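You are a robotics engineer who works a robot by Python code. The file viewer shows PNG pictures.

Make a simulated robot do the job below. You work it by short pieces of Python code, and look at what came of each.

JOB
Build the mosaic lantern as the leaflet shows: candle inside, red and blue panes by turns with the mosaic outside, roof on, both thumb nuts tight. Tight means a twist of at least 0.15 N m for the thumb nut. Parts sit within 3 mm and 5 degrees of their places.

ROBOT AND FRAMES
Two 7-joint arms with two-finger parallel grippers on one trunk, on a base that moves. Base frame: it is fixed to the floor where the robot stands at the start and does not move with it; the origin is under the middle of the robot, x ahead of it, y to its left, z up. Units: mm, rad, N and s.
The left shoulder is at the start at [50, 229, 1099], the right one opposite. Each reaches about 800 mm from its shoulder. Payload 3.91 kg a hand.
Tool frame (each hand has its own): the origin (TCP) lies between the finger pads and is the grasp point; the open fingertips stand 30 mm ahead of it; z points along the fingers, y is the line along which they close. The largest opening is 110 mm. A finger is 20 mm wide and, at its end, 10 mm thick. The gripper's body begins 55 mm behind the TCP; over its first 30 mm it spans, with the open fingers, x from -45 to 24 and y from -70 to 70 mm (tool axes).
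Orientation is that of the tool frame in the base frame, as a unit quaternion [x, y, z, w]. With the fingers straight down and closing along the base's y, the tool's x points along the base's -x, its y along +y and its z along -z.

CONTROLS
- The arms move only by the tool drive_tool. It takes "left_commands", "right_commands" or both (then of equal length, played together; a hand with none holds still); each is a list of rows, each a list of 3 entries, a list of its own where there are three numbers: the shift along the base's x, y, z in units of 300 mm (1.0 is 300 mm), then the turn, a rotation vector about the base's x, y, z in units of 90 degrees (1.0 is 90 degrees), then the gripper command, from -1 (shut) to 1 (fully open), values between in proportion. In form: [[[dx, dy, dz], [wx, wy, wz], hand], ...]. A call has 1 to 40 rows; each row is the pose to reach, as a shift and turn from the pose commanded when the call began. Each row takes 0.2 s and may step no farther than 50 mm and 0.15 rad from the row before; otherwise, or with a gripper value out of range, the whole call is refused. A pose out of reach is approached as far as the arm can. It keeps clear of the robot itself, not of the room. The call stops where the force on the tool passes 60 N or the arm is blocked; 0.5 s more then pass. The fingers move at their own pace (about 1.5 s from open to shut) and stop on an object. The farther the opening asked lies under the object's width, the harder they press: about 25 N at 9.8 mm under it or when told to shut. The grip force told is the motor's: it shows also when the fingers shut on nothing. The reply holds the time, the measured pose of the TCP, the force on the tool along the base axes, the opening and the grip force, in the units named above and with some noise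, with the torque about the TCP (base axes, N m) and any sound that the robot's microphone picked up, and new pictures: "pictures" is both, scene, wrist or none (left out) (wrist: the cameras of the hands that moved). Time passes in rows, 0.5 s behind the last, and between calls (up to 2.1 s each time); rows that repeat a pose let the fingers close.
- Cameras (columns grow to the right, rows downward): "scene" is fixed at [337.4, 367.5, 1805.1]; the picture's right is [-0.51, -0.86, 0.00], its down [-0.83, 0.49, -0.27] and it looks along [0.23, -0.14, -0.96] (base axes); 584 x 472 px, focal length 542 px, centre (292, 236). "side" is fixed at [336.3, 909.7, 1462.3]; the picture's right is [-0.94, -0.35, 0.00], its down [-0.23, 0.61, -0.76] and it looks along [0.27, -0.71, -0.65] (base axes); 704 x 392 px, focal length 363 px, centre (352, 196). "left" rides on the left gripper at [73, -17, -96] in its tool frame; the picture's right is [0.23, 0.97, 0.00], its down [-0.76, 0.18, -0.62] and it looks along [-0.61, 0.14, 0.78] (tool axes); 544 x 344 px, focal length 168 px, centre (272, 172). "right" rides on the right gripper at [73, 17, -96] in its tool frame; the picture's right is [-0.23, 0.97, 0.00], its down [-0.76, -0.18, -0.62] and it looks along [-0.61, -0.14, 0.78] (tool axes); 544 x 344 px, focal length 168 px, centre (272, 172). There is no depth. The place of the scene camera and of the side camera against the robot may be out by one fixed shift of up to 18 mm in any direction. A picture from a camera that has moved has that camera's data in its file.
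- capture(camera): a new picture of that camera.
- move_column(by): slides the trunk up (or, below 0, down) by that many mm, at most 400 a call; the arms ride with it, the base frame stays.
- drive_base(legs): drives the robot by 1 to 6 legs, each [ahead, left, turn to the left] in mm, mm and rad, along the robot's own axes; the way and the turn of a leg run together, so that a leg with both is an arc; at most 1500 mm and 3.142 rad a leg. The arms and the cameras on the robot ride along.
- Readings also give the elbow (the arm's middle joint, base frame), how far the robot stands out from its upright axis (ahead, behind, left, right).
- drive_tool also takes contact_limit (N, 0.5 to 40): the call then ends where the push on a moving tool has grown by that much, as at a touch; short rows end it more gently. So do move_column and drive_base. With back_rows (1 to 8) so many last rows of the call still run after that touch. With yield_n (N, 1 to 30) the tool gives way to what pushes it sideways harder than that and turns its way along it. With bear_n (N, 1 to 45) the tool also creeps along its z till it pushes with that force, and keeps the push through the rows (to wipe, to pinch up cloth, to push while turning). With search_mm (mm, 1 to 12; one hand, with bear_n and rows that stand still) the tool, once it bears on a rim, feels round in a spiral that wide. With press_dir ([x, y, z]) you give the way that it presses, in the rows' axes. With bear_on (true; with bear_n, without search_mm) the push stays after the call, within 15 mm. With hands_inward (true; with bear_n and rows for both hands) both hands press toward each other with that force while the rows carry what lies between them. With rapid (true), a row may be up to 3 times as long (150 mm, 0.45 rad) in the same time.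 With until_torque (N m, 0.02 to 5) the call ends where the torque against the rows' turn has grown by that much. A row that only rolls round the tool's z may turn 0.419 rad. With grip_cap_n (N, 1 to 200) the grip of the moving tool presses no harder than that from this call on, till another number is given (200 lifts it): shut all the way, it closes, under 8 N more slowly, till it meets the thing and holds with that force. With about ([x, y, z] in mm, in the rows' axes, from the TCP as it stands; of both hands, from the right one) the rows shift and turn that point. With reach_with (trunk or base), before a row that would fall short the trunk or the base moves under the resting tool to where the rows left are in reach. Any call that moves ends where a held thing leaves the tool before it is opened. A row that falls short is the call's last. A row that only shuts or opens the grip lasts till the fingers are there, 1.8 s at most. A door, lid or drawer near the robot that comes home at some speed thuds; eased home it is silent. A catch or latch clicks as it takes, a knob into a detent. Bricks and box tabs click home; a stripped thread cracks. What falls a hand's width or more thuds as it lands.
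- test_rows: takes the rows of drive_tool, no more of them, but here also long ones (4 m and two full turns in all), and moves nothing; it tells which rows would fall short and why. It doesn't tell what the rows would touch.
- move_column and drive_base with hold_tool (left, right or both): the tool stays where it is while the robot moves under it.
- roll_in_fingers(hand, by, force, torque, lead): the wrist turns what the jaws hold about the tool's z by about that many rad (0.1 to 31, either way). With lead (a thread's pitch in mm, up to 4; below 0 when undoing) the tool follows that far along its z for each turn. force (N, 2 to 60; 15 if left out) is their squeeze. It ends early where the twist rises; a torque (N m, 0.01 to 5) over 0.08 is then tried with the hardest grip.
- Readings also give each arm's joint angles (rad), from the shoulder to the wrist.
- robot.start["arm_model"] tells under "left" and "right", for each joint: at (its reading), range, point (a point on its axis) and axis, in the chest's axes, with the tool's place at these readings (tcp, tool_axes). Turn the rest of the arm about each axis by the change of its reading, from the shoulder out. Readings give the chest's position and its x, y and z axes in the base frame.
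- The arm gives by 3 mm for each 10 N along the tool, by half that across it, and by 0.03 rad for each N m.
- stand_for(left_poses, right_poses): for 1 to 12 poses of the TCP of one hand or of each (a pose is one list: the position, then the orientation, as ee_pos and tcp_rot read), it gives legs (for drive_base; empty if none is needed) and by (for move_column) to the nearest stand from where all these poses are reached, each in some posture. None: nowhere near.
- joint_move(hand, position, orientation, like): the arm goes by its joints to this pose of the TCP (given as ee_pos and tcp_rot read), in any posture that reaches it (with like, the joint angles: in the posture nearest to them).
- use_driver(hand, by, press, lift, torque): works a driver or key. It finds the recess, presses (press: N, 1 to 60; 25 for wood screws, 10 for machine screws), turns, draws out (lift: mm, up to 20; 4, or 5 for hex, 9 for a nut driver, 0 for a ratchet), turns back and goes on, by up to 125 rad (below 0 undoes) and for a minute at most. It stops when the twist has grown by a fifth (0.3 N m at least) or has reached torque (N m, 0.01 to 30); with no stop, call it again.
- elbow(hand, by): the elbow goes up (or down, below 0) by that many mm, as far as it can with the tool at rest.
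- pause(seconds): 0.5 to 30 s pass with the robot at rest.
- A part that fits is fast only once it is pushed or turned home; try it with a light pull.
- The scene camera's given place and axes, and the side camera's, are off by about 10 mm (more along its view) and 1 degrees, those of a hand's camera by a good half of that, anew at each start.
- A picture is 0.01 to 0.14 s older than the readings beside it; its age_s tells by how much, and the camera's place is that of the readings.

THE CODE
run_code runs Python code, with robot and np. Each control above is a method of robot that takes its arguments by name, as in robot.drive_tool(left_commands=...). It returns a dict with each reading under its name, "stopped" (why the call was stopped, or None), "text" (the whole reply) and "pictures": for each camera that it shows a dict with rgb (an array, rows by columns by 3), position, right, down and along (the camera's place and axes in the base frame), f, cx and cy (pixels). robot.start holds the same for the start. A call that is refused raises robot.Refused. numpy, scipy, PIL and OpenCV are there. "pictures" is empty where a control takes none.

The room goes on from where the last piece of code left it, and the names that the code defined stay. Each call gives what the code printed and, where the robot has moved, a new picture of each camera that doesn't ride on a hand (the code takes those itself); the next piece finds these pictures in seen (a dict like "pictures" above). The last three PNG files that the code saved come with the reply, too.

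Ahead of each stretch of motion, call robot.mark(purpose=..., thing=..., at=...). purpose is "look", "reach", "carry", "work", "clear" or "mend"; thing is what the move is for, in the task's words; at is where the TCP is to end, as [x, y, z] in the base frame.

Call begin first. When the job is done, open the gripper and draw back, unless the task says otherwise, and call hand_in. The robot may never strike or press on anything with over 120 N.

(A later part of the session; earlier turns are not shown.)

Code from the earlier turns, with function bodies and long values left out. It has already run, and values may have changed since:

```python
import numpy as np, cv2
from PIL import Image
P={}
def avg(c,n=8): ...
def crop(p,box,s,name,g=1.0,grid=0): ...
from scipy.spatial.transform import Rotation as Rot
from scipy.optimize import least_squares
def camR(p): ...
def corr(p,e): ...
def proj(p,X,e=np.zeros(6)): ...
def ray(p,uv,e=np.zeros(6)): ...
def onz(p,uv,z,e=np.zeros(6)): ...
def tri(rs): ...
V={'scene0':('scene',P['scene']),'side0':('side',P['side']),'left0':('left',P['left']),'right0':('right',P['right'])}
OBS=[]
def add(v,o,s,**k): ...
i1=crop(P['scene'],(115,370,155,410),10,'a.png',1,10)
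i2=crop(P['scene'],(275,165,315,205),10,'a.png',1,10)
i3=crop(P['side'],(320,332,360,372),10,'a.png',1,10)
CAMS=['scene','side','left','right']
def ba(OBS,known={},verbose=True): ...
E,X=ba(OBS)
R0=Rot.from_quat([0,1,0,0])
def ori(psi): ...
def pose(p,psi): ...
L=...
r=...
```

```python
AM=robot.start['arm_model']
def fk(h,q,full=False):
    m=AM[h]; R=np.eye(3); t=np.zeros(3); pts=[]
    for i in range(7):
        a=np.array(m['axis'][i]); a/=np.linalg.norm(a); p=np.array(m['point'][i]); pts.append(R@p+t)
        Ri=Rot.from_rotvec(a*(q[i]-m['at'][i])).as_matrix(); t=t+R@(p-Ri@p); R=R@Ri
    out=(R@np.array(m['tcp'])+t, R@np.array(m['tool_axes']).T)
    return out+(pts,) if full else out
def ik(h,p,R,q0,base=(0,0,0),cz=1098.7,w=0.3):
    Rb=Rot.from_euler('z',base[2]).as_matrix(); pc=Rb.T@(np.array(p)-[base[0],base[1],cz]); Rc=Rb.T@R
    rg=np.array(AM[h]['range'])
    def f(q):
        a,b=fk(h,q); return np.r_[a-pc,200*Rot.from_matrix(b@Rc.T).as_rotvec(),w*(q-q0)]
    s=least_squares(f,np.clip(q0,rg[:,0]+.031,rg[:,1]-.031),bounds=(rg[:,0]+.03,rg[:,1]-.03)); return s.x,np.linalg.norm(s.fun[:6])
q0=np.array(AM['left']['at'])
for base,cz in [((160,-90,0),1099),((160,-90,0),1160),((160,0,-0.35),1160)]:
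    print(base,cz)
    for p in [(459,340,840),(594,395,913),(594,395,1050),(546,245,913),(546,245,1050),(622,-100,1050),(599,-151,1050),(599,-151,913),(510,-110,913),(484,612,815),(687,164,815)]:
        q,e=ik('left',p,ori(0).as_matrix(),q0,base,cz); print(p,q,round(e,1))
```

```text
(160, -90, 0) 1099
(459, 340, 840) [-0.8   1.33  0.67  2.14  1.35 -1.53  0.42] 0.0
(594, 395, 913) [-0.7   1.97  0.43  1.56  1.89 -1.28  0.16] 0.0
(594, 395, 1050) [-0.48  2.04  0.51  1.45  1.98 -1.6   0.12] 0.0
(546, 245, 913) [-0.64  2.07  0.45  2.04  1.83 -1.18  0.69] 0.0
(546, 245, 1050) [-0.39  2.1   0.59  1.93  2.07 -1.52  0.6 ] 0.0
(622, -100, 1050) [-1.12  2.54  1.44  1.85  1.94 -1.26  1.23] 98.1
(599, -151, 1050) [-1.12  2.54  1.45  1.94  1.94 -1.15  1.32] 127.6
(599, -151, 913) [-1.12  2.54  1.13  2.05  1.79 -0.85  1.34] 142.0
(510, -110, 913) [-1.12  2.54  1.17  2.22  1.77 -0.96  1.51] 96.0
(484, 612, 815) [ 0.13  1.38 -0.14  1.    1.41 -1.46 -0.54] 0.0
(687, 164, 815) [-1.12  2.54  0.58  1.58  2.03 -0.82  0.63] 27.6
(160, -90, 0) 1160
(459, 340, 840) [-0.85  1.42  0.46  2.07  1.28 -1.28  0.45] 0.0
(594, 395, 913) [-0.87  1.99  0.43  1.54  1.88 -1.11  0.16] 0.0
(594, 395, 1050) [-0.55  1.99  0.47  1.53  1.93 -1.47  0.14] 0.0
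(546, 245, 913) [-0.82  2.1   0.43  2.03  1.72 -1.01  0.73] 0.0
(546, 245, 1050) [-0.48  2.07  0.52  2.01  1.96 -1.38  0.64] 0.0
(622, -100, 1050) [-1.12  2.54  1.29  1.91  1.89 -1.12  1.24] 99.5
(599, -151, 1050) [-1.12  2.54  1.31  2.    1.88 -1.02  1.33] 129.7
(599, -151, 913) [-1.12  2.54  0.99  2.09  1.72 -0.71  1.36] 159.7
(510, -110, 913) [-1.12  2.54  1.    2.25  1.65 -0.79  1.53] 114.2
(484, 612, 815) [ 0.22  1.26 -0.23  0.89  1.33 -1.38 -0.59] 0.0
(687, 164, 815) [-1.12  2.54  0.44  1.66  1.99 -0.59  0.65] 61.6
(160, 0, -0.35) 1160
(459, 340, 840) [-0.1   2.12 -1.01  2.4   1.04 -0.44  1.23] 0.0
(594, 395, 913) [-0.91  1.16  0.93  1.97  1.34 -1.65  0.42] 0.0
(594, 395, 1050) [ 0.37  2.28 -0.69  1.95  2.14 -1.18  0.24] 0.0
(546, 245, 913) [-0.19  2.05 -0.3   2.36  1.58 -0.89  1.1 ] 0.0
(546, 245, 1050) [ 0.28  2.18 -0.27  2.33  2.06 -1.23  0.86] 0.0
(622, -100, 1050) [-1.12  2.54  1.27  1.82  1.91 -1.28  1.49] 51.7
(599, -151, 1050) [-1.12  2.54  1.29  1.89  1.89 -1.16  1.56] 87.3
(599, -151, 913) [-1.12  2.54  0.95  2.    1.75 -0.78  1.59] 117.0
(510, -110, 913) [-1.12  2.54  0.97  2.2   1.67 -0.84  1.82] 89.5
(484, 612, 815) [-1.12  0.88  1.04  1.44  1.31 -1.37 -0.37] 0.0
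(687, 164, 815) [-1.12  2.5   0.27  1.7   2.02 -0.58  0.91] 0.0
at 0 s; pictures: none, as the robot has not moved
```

```python
print(robot.start['right_joint angles'])
rng=np.random.default_rng(0); rg=np.array(AM['left']['range'])
sols=[]
for i in range(12):
    q,e=ik('left',(459,340,900),ori(0).as_matrix(),rng.uniform(rg[:,0],rg[:,1]),(160,-90,0),1099,0.05)
    if e<1: print(q,fk('left',q,True)[2][3])
for qn in ([1.0,0.8,-1.2,1.9,1.2,-1.3,0.9],):
  for base,cz in [((160,-90,0),1099),((160,-90,0),1160),((160,-130,0),1160),((160,0,-0.35),1160),((150,0,-0.52),1160)]:
    print(base,cz)
    for p in [(459,340,840),(594,395,913),(594,395,1050),(546,245,913),(546,245,1050),(622,-100,1050),(599,-151,1050),(599,-151,913),(510,-110,913),(484,612,815),(687,164,815)]:
        q,e=ik('left',p,ori(0).as_matrix(),np.array(qn),base,cz); print(p,q,round(e,1),fk('left',q,True)[2][3])
```

```text
[1.904, 0.188, -1.182, 1.63, -1.185, 1.976, -1.553]
[ 2.52  0.1   2.41  2.17 -2.45 -0.54 -1.29] [240.98 273.31 241.01]
[ 2.02 -0.28  2.    2.17 -1.79 -1.09 -1.74] [326.53 162.04 124.79]
[ 1.4  -0.37  1.45  2.17  1.67  1.71  1.36] [342.23 134.99 -47.84]
[ 0.87  1.77 -0.99  2.17 -1.52  1.41 -2.71] [ 21.83 536.03  38.27]
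[ 1.66  1.74 -1.69  2.17 -1.6   1.56 -2.71] [ 18.63 538.05  -5.28]
[ 1.05  1.76 -1.14  2.17  1.6  -1.45  0.43] [ 20.4  537.12  26.64]
[-0.27  1.13  0.52  2.17  1.32 -1.98  0.38] [  33.81  513.8  -123.1 ]
[ 0.78  1.79 -0.91  2.17  1.63 -1.39  0.43] [ 22.65 535.16  45.18]
[2.66 0.28 2.51 2.17 0.18 0.44 2.3 ] [200.09 324.7  254.63]
(160, -90, 0) 1099
(459, 340, 840) [ 0.98  1.71 -1.28  2.14  1.48 -1.28  0.46] 0.0 [ 32.71 538.65  18.46]
(594, 395, 913) [ 1.16  1.33 -1.06  1.56  1.47 -1.68  0.2 ] 0.0 [137.83 525.74 -27.56]
(594, 395, 1050) [ 1.73  1.26 -1.32  1.45  1.57 -1.98  0.2 ] 0.0 [159.84 518.76  22.38]
(546, 245, 913) [ 1.15  1.27 -1.08  2.04  1.5  -1.71  0.74] 0.0 [152.49 520.17 -35.28]
(546, 245, 1050) [ 1.66  1.21 -1.21  1.93  1.77 -1.98  0.77] 0.0 [176.26 512.25  18.72]
(622, -100, 1050) [ 1.62  0.12 -1.17  1.38  1.54 -1.98  1.26] 0.0 [359.33 246.69  22.97]
(599, -151, 1050) [ 1.63 -0.02 -1.18  1.33  1.53 -1.97  1.35] 0.0 [358.66 204.82  25.91]
(599, -151, 913) [ 1.36  0.03 -1.29  1.44  1.32 -1.8   1.34] 0.0 [354.6  220.2  -60.55]
(510, -110, 913) [ 1.32  0.2  -1.31  1.89  1.39 -1.84  1.64] 0.0 [349.15 270.64 -72.82]
(484, 612, 815) [ 0.91  1.51 -1.2   1.    1.7  -1.3  -0.53] 0.0 [ 84.32 537.28 -17.61]
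(687, 164, 815) [ 1.17  0.73 -1.24  1.43  1.27 -1.58  0.65] 0.0 [277.04 420.92 -90.27]
(160, -90, 0) 1160
(459, 340, 840) [ 0.87  1.63 -1.36  2.07  1.36 -1.12  0.49] 0.0 [ 52.81 539.66   3.16]
(594, 395, 913) [ 1.06  1.32 -1.12  1.54  1.45 -1.52  0.2 ] 0.0 [136.58 524.83 -38.94]
(594, 395, 1050) [ 1.31  1.29 -0.99  1.53  1.48 -1.9   0.2 ] 0.0 [151.32 522.31 -15.26]
(546, 245, 913) [ 1.04  1.27 -1.16  2.03  1.39 -1.55  0.73] 0.0 [148.89 519.55 -48.24]
(546, 245, 1050) [ 1.31  1.23 -0.99  2.01  1.63 -1.91  0.76] 0.0 [167.88 515.71 -20.62]
(622, -100, 1050) [ 1.5   0.15 -1.22  1.45  1.45 -1.9   1.27] 0.0 [359.14 255.95 -15.14]
(599, -151, 1050) [ 1.51  0.01 -1.23  1.4   1.44 -1.9   1.36] 0.0 [360.01 213.59 -13.4 ]
(599, -151, 913) [ 1.24  0.04 -1.34  1.42  1.21 -1.72  1.31] 0.0 [345.58 222.11 -95.46]
(510, -110, 913) [ 1.17  0.21 -1.36  1.87  1.23 -1.79  1.58] 0.0 [ 334.74  274.43 -115.69]
(484, 612, 815) [ 0.74  1.41 -1.15  0.89  1.74 -1.18 -0.58] 0.0 [101.87 532.07 -44.56]
(687, 164, 815) [ 1.08  0.69 -1.28  1.34  1.21 -1.46  0.62] 0.0 [ 274.36  411.51 -113.48]
(160, -130, 0) 1160
(459, 340, 840) [ 0.88  1.67 -1.38  1.97  1.43 -1.09  0.34] 0.0 [ 42.74 539.41  11.  ]
(594, 395, 913) [ 1.06  1.33 -1.11  1.42  1.46 -1.51  0.07] 0.0 [134.02 525.78 -37.29]
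(594, 395, 1050) [ 1.33  1.3  -0.99  1.41  1.45 -1.9   0.06] 0.0 [148.21 523.46 -13.27]
(546, 245, 913) [ 1.03  1.35 -1.15  1.97  1.42 -1.51  0.6 ] 0.0 [127.73 527.51 -37.08]
(546, 245, 1050) [ 1.28  1.32 -0.97  1.95  1.62 -1.89  0.62] 0.0 [143.74 524.77 -16.14]
(622, -100, 1050) [ 1.49  0.27 -1.21  1.55  1.48 -1.91  1.25] 0.0 [353.55 292.76 -17.76]
(599, -151, 1050) [ 1.5   0.14 -1.22  1.52  1.48 -1.9   1.36] 0.0 [359.38 252.45 -16.17]
(599, -151, 913) [ 1.23  0.17 -1.33  1.54  1.23 -1.73  1.31] 0.0 [343.12 260.95 -97.89]
(510, -110, 913) [ 1.16  0.34 -1.35  1.97  1.24 -1.79  1.55] 0.0 [ 325.93  314.03 -114.72]
(484, 612, 815) [ 0.8   1.23 -0.98  0.48  1.59 -1.3  -0.83] 0.0 [142.7  516.13 -74.08]
(687, 164, 815) [ 1.07  0.76 -1.26  1.32  1.24 -1.44  0.53] 0.0 [ 261.99  428.24 -109.04]
(160, 0, -0.35) 1160
(459, 340, 840) [ 0.82  2.   -1.64  2.4   1.16 -0.84  0.89] 0.0 [-32.8  518.84  75.24]
(594, 395, 913) [ 1.05  1.87 -1.37  1.97  1.6  -1.24  0.46] 0.0 [-11.9  530.75  40.52]
(594, 395, 1050) [ 1.26  1.89 -1.08  1.95  1.73 -1.72  0.45] 0.0 [-24.62 528.72  33.53]
(546, 245, 913) [ 0.99  1.66 -1.25  2.36  1.42 -1.35  1.07] 0.0 [ 45.25 539.46  10.79]
(546, 245, 1050) [ 1.26  1.65 -0.95  2.33  1.81 -1.78  1.06] 0.0 [ 44.62 539.32  14.03]
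(622, -100, 1050) [ 1.47  0.36 -1.19  1.59  1.48 -1.92  1.55] 0.0 [346.32 319.99 -21.04]
(599, -151, 1050) [ 1.49  0.2  -1.2   1.49  1.45 -1.91  1.6 ] 0.0 [357.17 271.8  -18.46]
(599, -151, 913) [ 1.22  0.22 -1.29  1.51  1.21 -1.74  1.55] 0.0 [ 339.82  278.95 -100.16]
(510, -110, 913) [ 1.14  0.32 -1.31  1.91  1.22 -1.81  1.84] 0.0 [ 325.23  307.54 -120.85]
(484, 612, 815) [ 1.31  2.05 -2.03  1.44  1.82 -0.91 -0.37] 0.0 [-73.97 512.87  24.01]
(687, 164, 815) [ 0.93  1.06 -1.23  1.7   1.24 -1.39  0.97] 0.0 [188.78 490.34 -94.69]
(150, 0, -0.52) 1160
(459, 340, 840) [ 0.8   2.2  -1.82  2.39  1.15 -0.66  0.86] 0.0 [-73.71 490.97 112.21]
(594, 395, 913) [ 1.12  2.12 -1.54  1.99  1.65 -1.15  0.37] 0.0 [-79.6  503.99  64.1 ]
(594, 395, 1050) [ 1.34  2.16 -1.2   1.97  1.76 -1.68  0.36] 0.0 [-101.76  496.59   43.46]
(546, 245, 913) [ 1.01  1.96 -1.39  2.41  1.45 -1.19  1.01] 0.0 [-32.42 523.35  55.61]
(546, 245, 1050) [ 1.31  1.99 -1.04  2.39  1.86 -1.69  0.96] 0.0 [-54.89 518.92  38.36]
(622, -100, 1050) [ 1.44  0.6  -1.15  1.74  1.52 -1.93  1.62] 0.0 [314.84 389.48 -25.2 ]
(599, -151, 1050) [ 1.46  0.44 -1.17  1.65  1.5  -1.93  1.69] 0.0 [337.6  344.21 -23.17]
(599, -151, 913) [ 1.18  0.46 -1.24  1.66  1.24 -1.74  1.64] 0.0 [ 317.3   350.19 -101.91]
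(510, -110, 913) [ 1.11  0.53 -1.26  2.04  1.24 -1.8   1.93] 0.0 [ 300.2   369.99 -118.53]
(484, 612, 815) [ 1.54  2.3  -2.1   1.37  1.72 -1.03 -0.45] 0.0 [-143.63  471.95   -3.38]
(687, 164, 815) [ 0.86  1.33 -1.25  1.8   1.32 -1.25  1.01] 0.0 [125.32 525.1  -56.39]
at 0 s; pictures: none, as the robot has not moved
```

```python
def show(r,h='left'):
    print('t',r['t'],'stop',r['stopped'],'| pos',r[h+'_ee_pos'],'rot',np.degrees((Rot.from_quat(r[h+'_tcp_rot'])*R0.inv()).as_euler('zyx')),'F',r[h+'_wrist_force'],'T',r[h+'_wrist_torque'],'w',r[h+'_width'],'g',r[h+'_grip_force'],'q',r[h+'_joint angles'])
robot.mark(purpose='reach',thing='candle',at=[484,174,1078])
r=robot.drive_base(legs=[[160,-90,0]]); print(r['text'])
V['right1']=('right',avg('right')); V['left1']=('left',avg('left'))
r=robot.move_column(by=60); print(r['text'])
V['right2']=('right',avg('right')); V['left2']=('left',avg('left'))
crop(V['right1'][1],(180,100,340,230),7,'a.png',0.6,10)
crop(V['left1'][1],(0,0,544,344),2,'b.png',0.7,20)
```

```text
t: 1.8
left_ee_pos: [481.0, 171.5, 1018.0]
left_tcp_rot: [0.0, 1.0, 0.0, 0.0]
left_wrist_force: [0.2, 0.4, -0.3]
left_wrist_torque: [-0.01, 0.02, -0.02]
left_width: 110.0
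left_grip_force: 0.1
left_joint angles: [-0.365, 2.128, 0.613, 2.26, 2.087, -1.382, 0.909]
left_elbow: [287.6, 397.1, 1253.6]
right_ee_pos: [511.1, -87.8, 1142.0]
right_tcp_rot: [0.001, 1.0, 0.0, 0.0]
right_wrist_force: [0.0, -0.7, -0.1]
right_wrist_torque: [0.0, 0.04, -0.01]
right_width: 109.5
right_grip_force: 0.1
right_joint angles: [1.904, 0.188, -1.183, 1.63, -1.185, 1.976, -1.553]
right_elbow: [494.0, -363.0, 1208.6]
trunk travel left (down, up): [-319.0, 184.0]
robot x, y, heading: [159.2, -92.5, -0.008]
stands out: [409.0, 295.0, 559.0, 331.0]
chest position: [158.6, -91.1, 1099.4]
chest axes: [[1.0, -0.0016, -0.0002], [0.0016, 1.0, 0.0001], [0.0002, -0.0001, 1.0]]
t: 3.1
left_ee_pos: [481.8, 170.8, 1077.8]
left_tcp_rot: [0.0, 1.0, 0.0, 0.0]
left_wrist_force: [-0.9, 0.6, -0.4]
left_wrist_torque: [0.02, -0.04, 0.02]
left_width: 110.0
left_grip_force: 0.1
left_joint angles: [-0.363, 2.128, 0.611, 2.26, 2.089, -1.382, 0.909]
left_elbow: [287.8, 395.3, 1318.0]
right_ee_pos: [512.2, -87.9, 1201.2]
right_tcp_rot: [0.001, 1.0, 0.0, 0.0]
right_wrist_force: [0.0, -0.6, 0.0]
right_wrist_torque: [-0.01, 0.03, 0.0]
right_width: 109.5
right_grip_force: 0.1
right_joint angles: [1.906, 0.19, -1.185, 1.632, -1.183, 1.974, -1.555]
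right_elbow: [498.0, -362.1, 1264.1]
trunk travel left (down, up): [-379.0, 124.0]
robot x, y, heading: [159.7, -92.7, -0.008]
stands out: [409.0, 295.0, 559.0, 331.0]
chest position: [158.1, -91.5, 1159.4]
chest axes: [[1.0, -0.0015, -0.0002], [0.0015, 1.0, -0.0001], [0.0002, 0.0001, 1.0]]
at 3 s; pictures: scene, side, a.png, b.png
```

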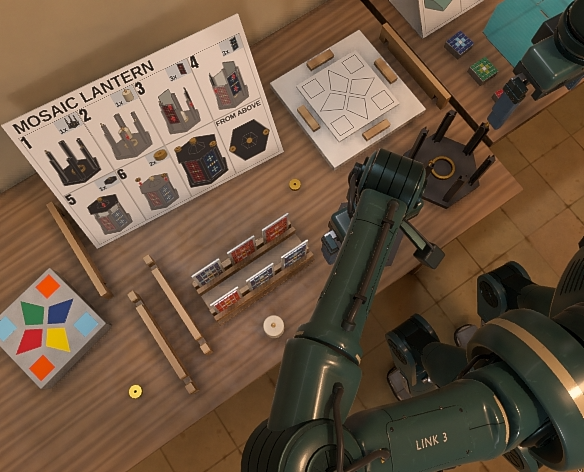

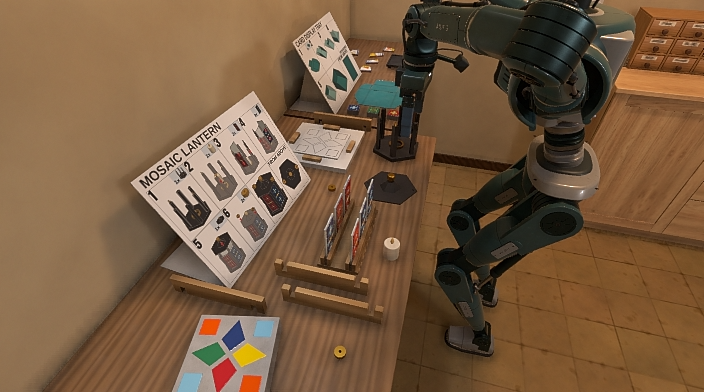

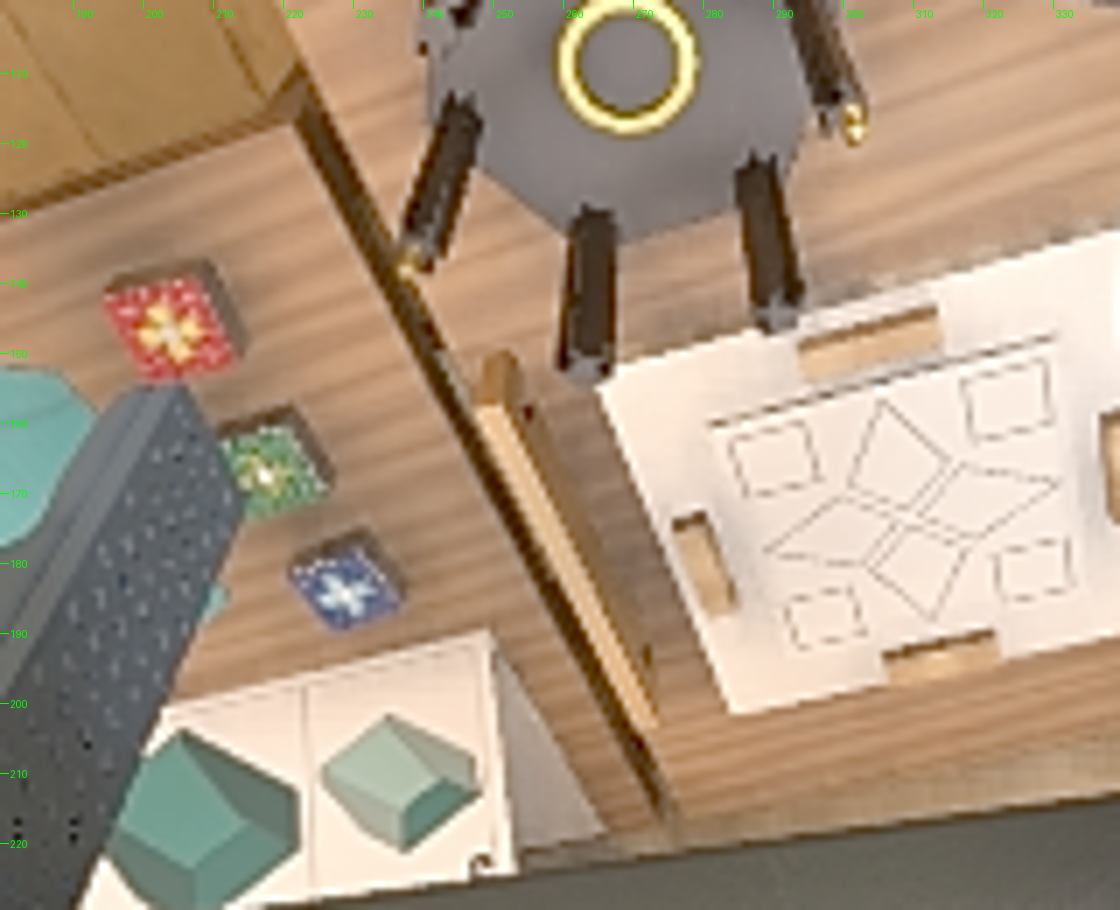

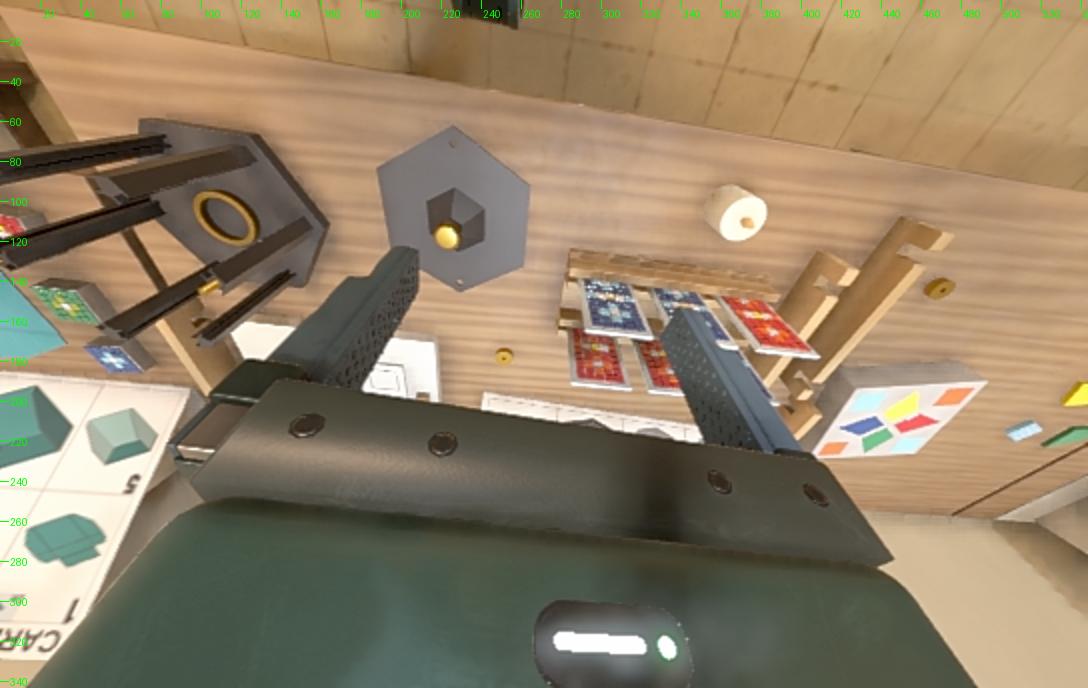

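```python
from scipy.interpolate import PchipInterpolator
LAST=r
def cur(h='left'): return np.array(LAST[h+'_ee_pos']),Rot.from_quat(LAST[h+'_tcp_rot'])
CMD={'left':[np.array([481.5,171.2,1078.]),0.,110.],'right':[np.array([511.7,-87.8,1201.6]),0.,110.]}
def gw(w): return float(np.clip(w/55.-1,-1,1))
def plan(h,wps,v=42.,wv=8.2,blend=0.6):
    # wps: (pos,psi,width); corners rounded, eased at both ends
    p0,s0,w0=CMD[h]; K=np.array([np.r_[p0,s0,w0]]+[np.r_[p,s,w] for p,s,w in wps],float)
    d=np.maximum(np.maximum(np.linalg.norm(np.diff(K[:,:3],axis=0),axis=1)/v,np.abs(np.diff(K[:,3]))/wv),0.3)
    T=np.r_[0,np.cumsum(d)]; n=int(np.ceil(T[-1]+2*blend)); tt=np.linspace(-blend,T[-1]+blend,n+1)[1:]
    Q=np.array([[np.interp(t+np.linspace(-blend,blend,21),T,K[:,j]).mean() for j in range(5)] for t in tt]); return Q
def rows_of(h,Q):
    p0,s0,w0=CMD[h]
    return [[list(map(float,(q[:3]-p0)/300)),[0.,0.,float((q[3]-s0)/90)],gw(q[4])] for q in Q]
def go(wps,h='left',v=42.,wv=8.2,blend=0.6,**kw):
    global LAST
    Q=plan(h,wps,v,wv,blend)
    for i in range(0,len(Q),40):
        q=Q[i:i+40]; r=robot.drive_tool(**{h+'_commands':rows_of(h,q)},**kw); LAST=r
        CMD[h]=[q[-1,:3].copy(),q[-1,3],q[-1,4]]
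        if r['stopped']:
            CMD[h][0]=np.array(r[h+'_ee_pos']); break
    show(r,h); extra(r); return r
def extra(r):
    base=set(robot.start.keys())
    for l in r['text'].split('\n'):
        if l.split(':')[0] not in base: print('  >>',l)
Q=plan('right',[((500,-385,1030),0,110)])
print(robot.test_rows(right_commands=rows_of('right',Q))['text'])
robot.mark(purpose='clear',thing='lantern base',at=[500,-385,1030])
go([((500,-385,1030),0,110)],'right')
V['right3']=('right',avg('right'))
robot.mark(purpose='reach',thing='candle',at=[459,340,930])
r=robot.joint_move(hand='left',position=[459,340,930],orientation=list(ori(0).as_quat()),like=[0.95,1.63,-1.25,2.15,1.45,-1.3,0.49]); LAST=r; show(r); extra(r)
CMD['left']=[np.array([459,340,930.]),0.,110.]
V['left3']=('left',avg('left'))
crop(V['right3'][1],(0,0,544,344),2,'a.png',0.6,20)
crop(V['left3'][1],(0,0,544,344),2,'b.png',0.7,20)
```

```text
every row is in reach
t 5.7 stop None | pos [498.6, -383.5, 1029.4] rot [-0.11  0.   -0.  ] F [-0.4, 0.0, 0.7] T [-0.01, -0.04, 0.02] w 109.5 g 0.1 q [1.754, 1.295, -1.545, 2.225, -1.407, 1.7, -2.199]
  >> right joints allow a turn about the tool's z of: [5.236, -0.698]
t 9.1 stop None | pos [459.2, 339.4, 930.4] rot [ 0.   -0.23 -0.  ] F [-0.6, -0.2, -0.5] T [0.03, 0.03, -0.03] w 110.0 g 0.0 q [0.916, 1.744, -1.124, 2.154, 1.546, -1.344, 0.44]
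at 9 s; pictures: scene, side, a.png, b.png
```

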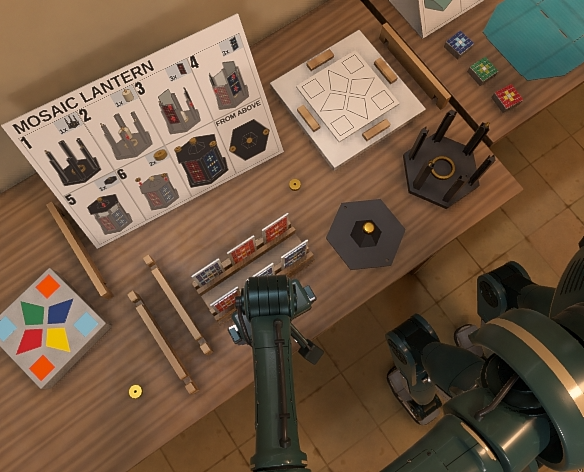

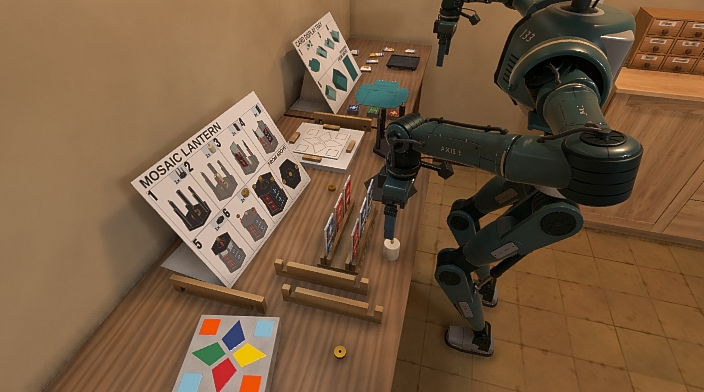

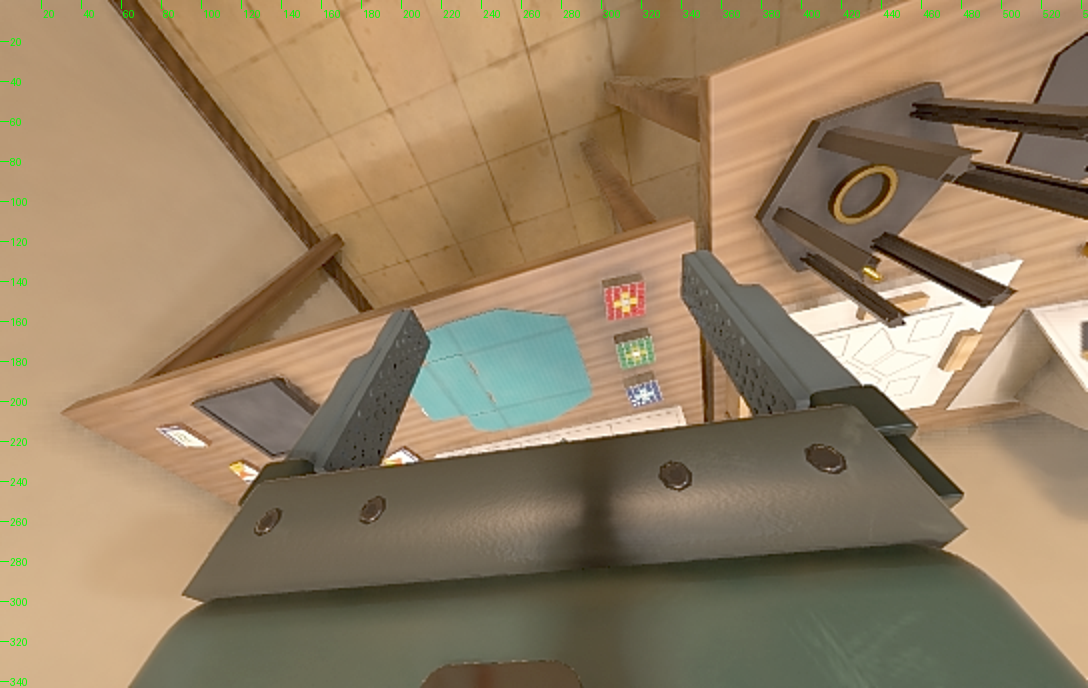

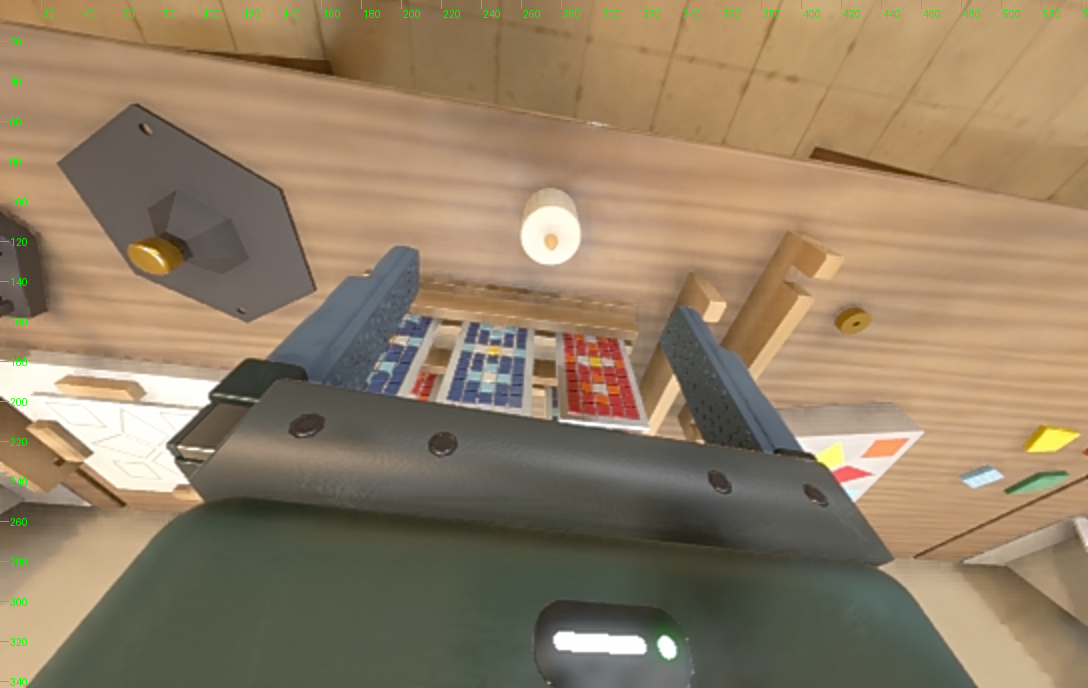

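```python
from PIL import ImageDraw
def over(v,box,s,name,pts=None,lines=None,g=0.6,e=None,grid=10):
    c,p=V[v]; e=E[c] if e is None else e
    im=crop(p,box,s,name,g,grid); d=ImageDraw.Draw(im)
    for n,x in (pts or {}).items():
        u=(proj(p,x,e)-box[:2])*s; d.ellipse([u[0]-2,u[1]-2,u[0]+2,u[1]+2],outline=(0,255,255)); d.text((u[0]+5,u[1]+3),n,fill=(0,255,255))
    for L in (lines or []):
        u=(proj(p,np.array(L),e)-box[:2])*s; d.line([tuple(a) for a in u],fill=(0,255,0))
    im.save(name); return im
over('left3',(20,40,180,170),7,'a.png',X)
over('left1',(0,50,280,190),5,'b.png',X)
over('right3',(370,30,544,170),7,'c.png',X,g=0.5)
```

```text
at 9 s; pictures: a.png, b.png, c.png
```

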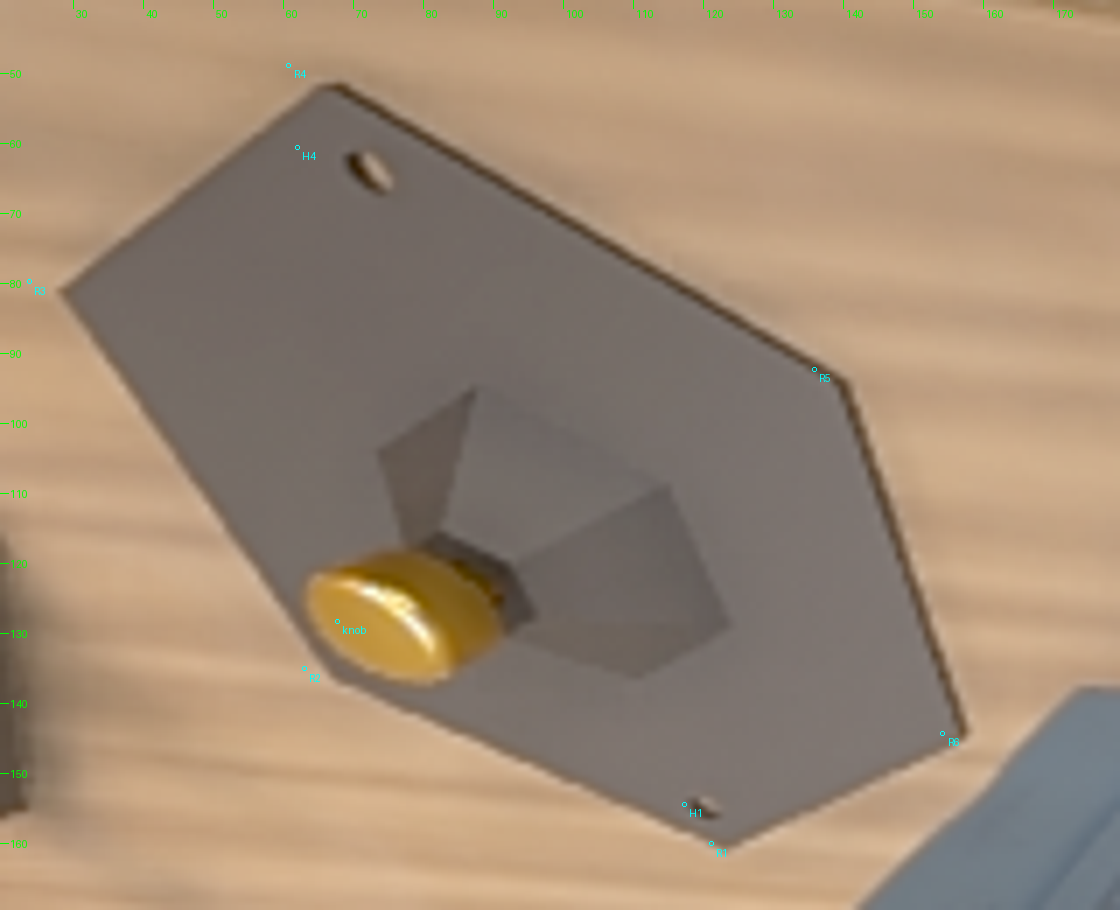

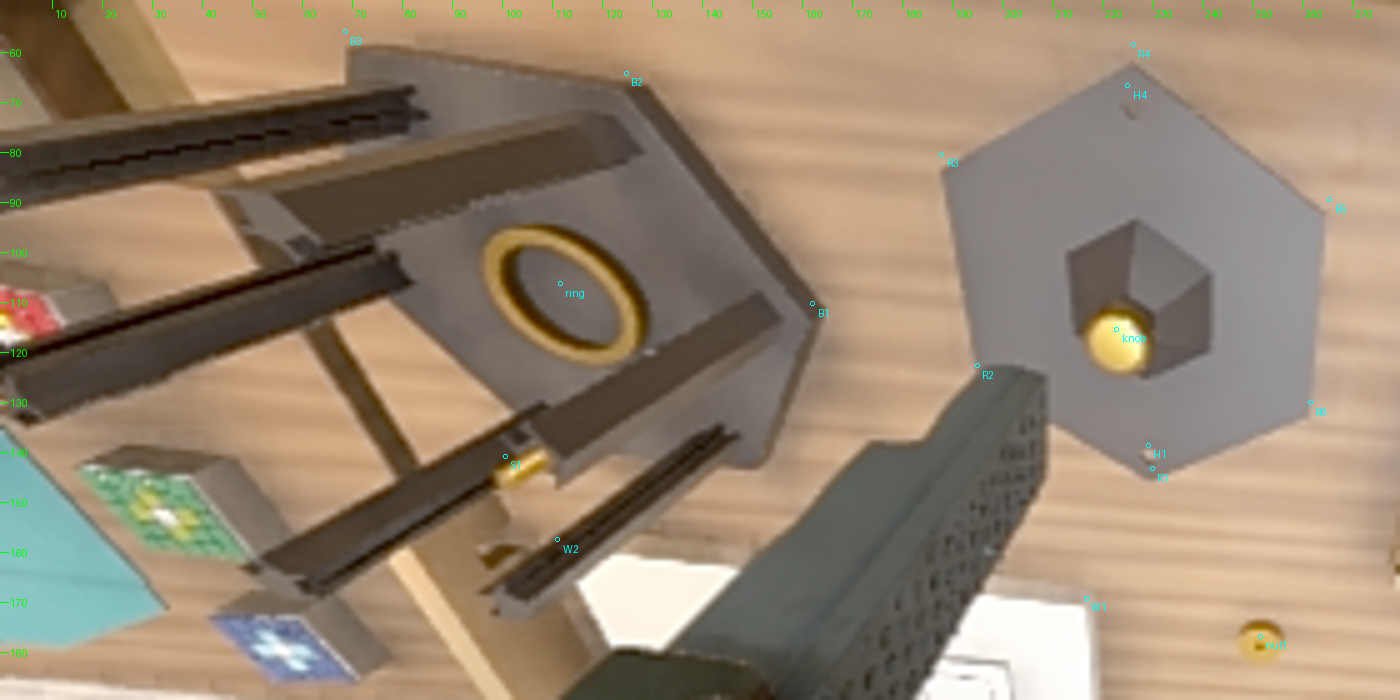

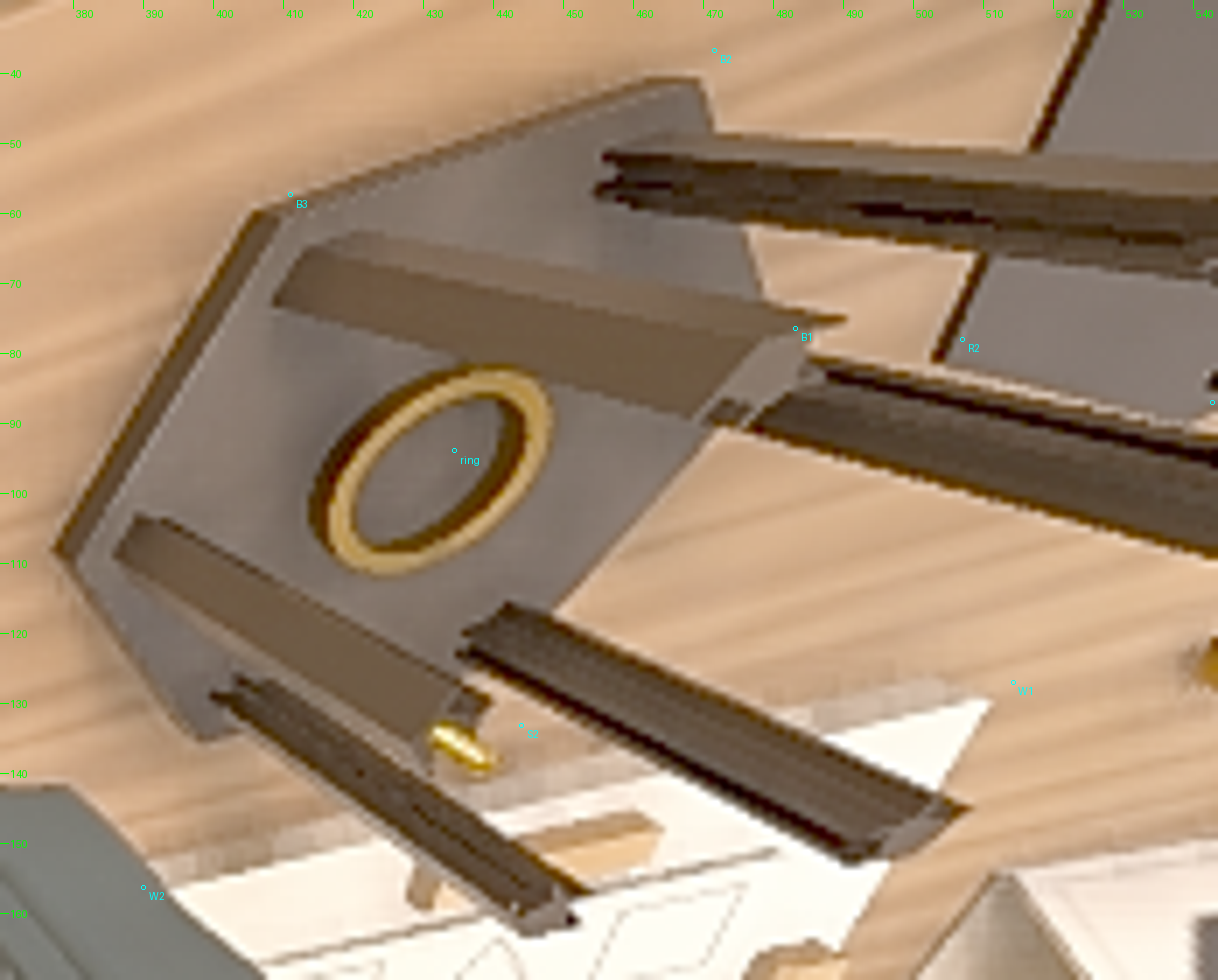

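```python
add('left3',(20,40),7,R4=(324,84),R3=(57,291),R2=(334,681),R1=(724,853),R6=(962,738),R5=(837,382),H4=(368,173),H1=(703,808),knob=(378,636))
add('left1',(0,50),5,R4=(1132,62),R3=(940,173),R5=(1325,213),R6=(1310,416),R1=(1152,481),H4=(1131,111),H1=(1149,455),knob=(1117,344),nut1=(1260,644),W1=(1090,607),B1=(812,320),B2=(626,90),B3=(347,47),B0=(750,468),ring=(562,295),S1=(500,478))
add('right3',(370,30),7,B2=(697,77),B3=(277,213),B4=(72,560),B5=(218,742),ring=(438,470),S2=(487,763),W1=(992,702),R2=(945,362))
over('left3',(250,80,450,225),6,'a.png',X,g=0.8)
over('left1',(270,80,500,210),6,'b.png',X,g=0.8)
over('right1',(225,30,425,160),6,'c.png',X,g=0.6)
```

```text
at 9 s; pictures: a.png, b.png, c.png
```

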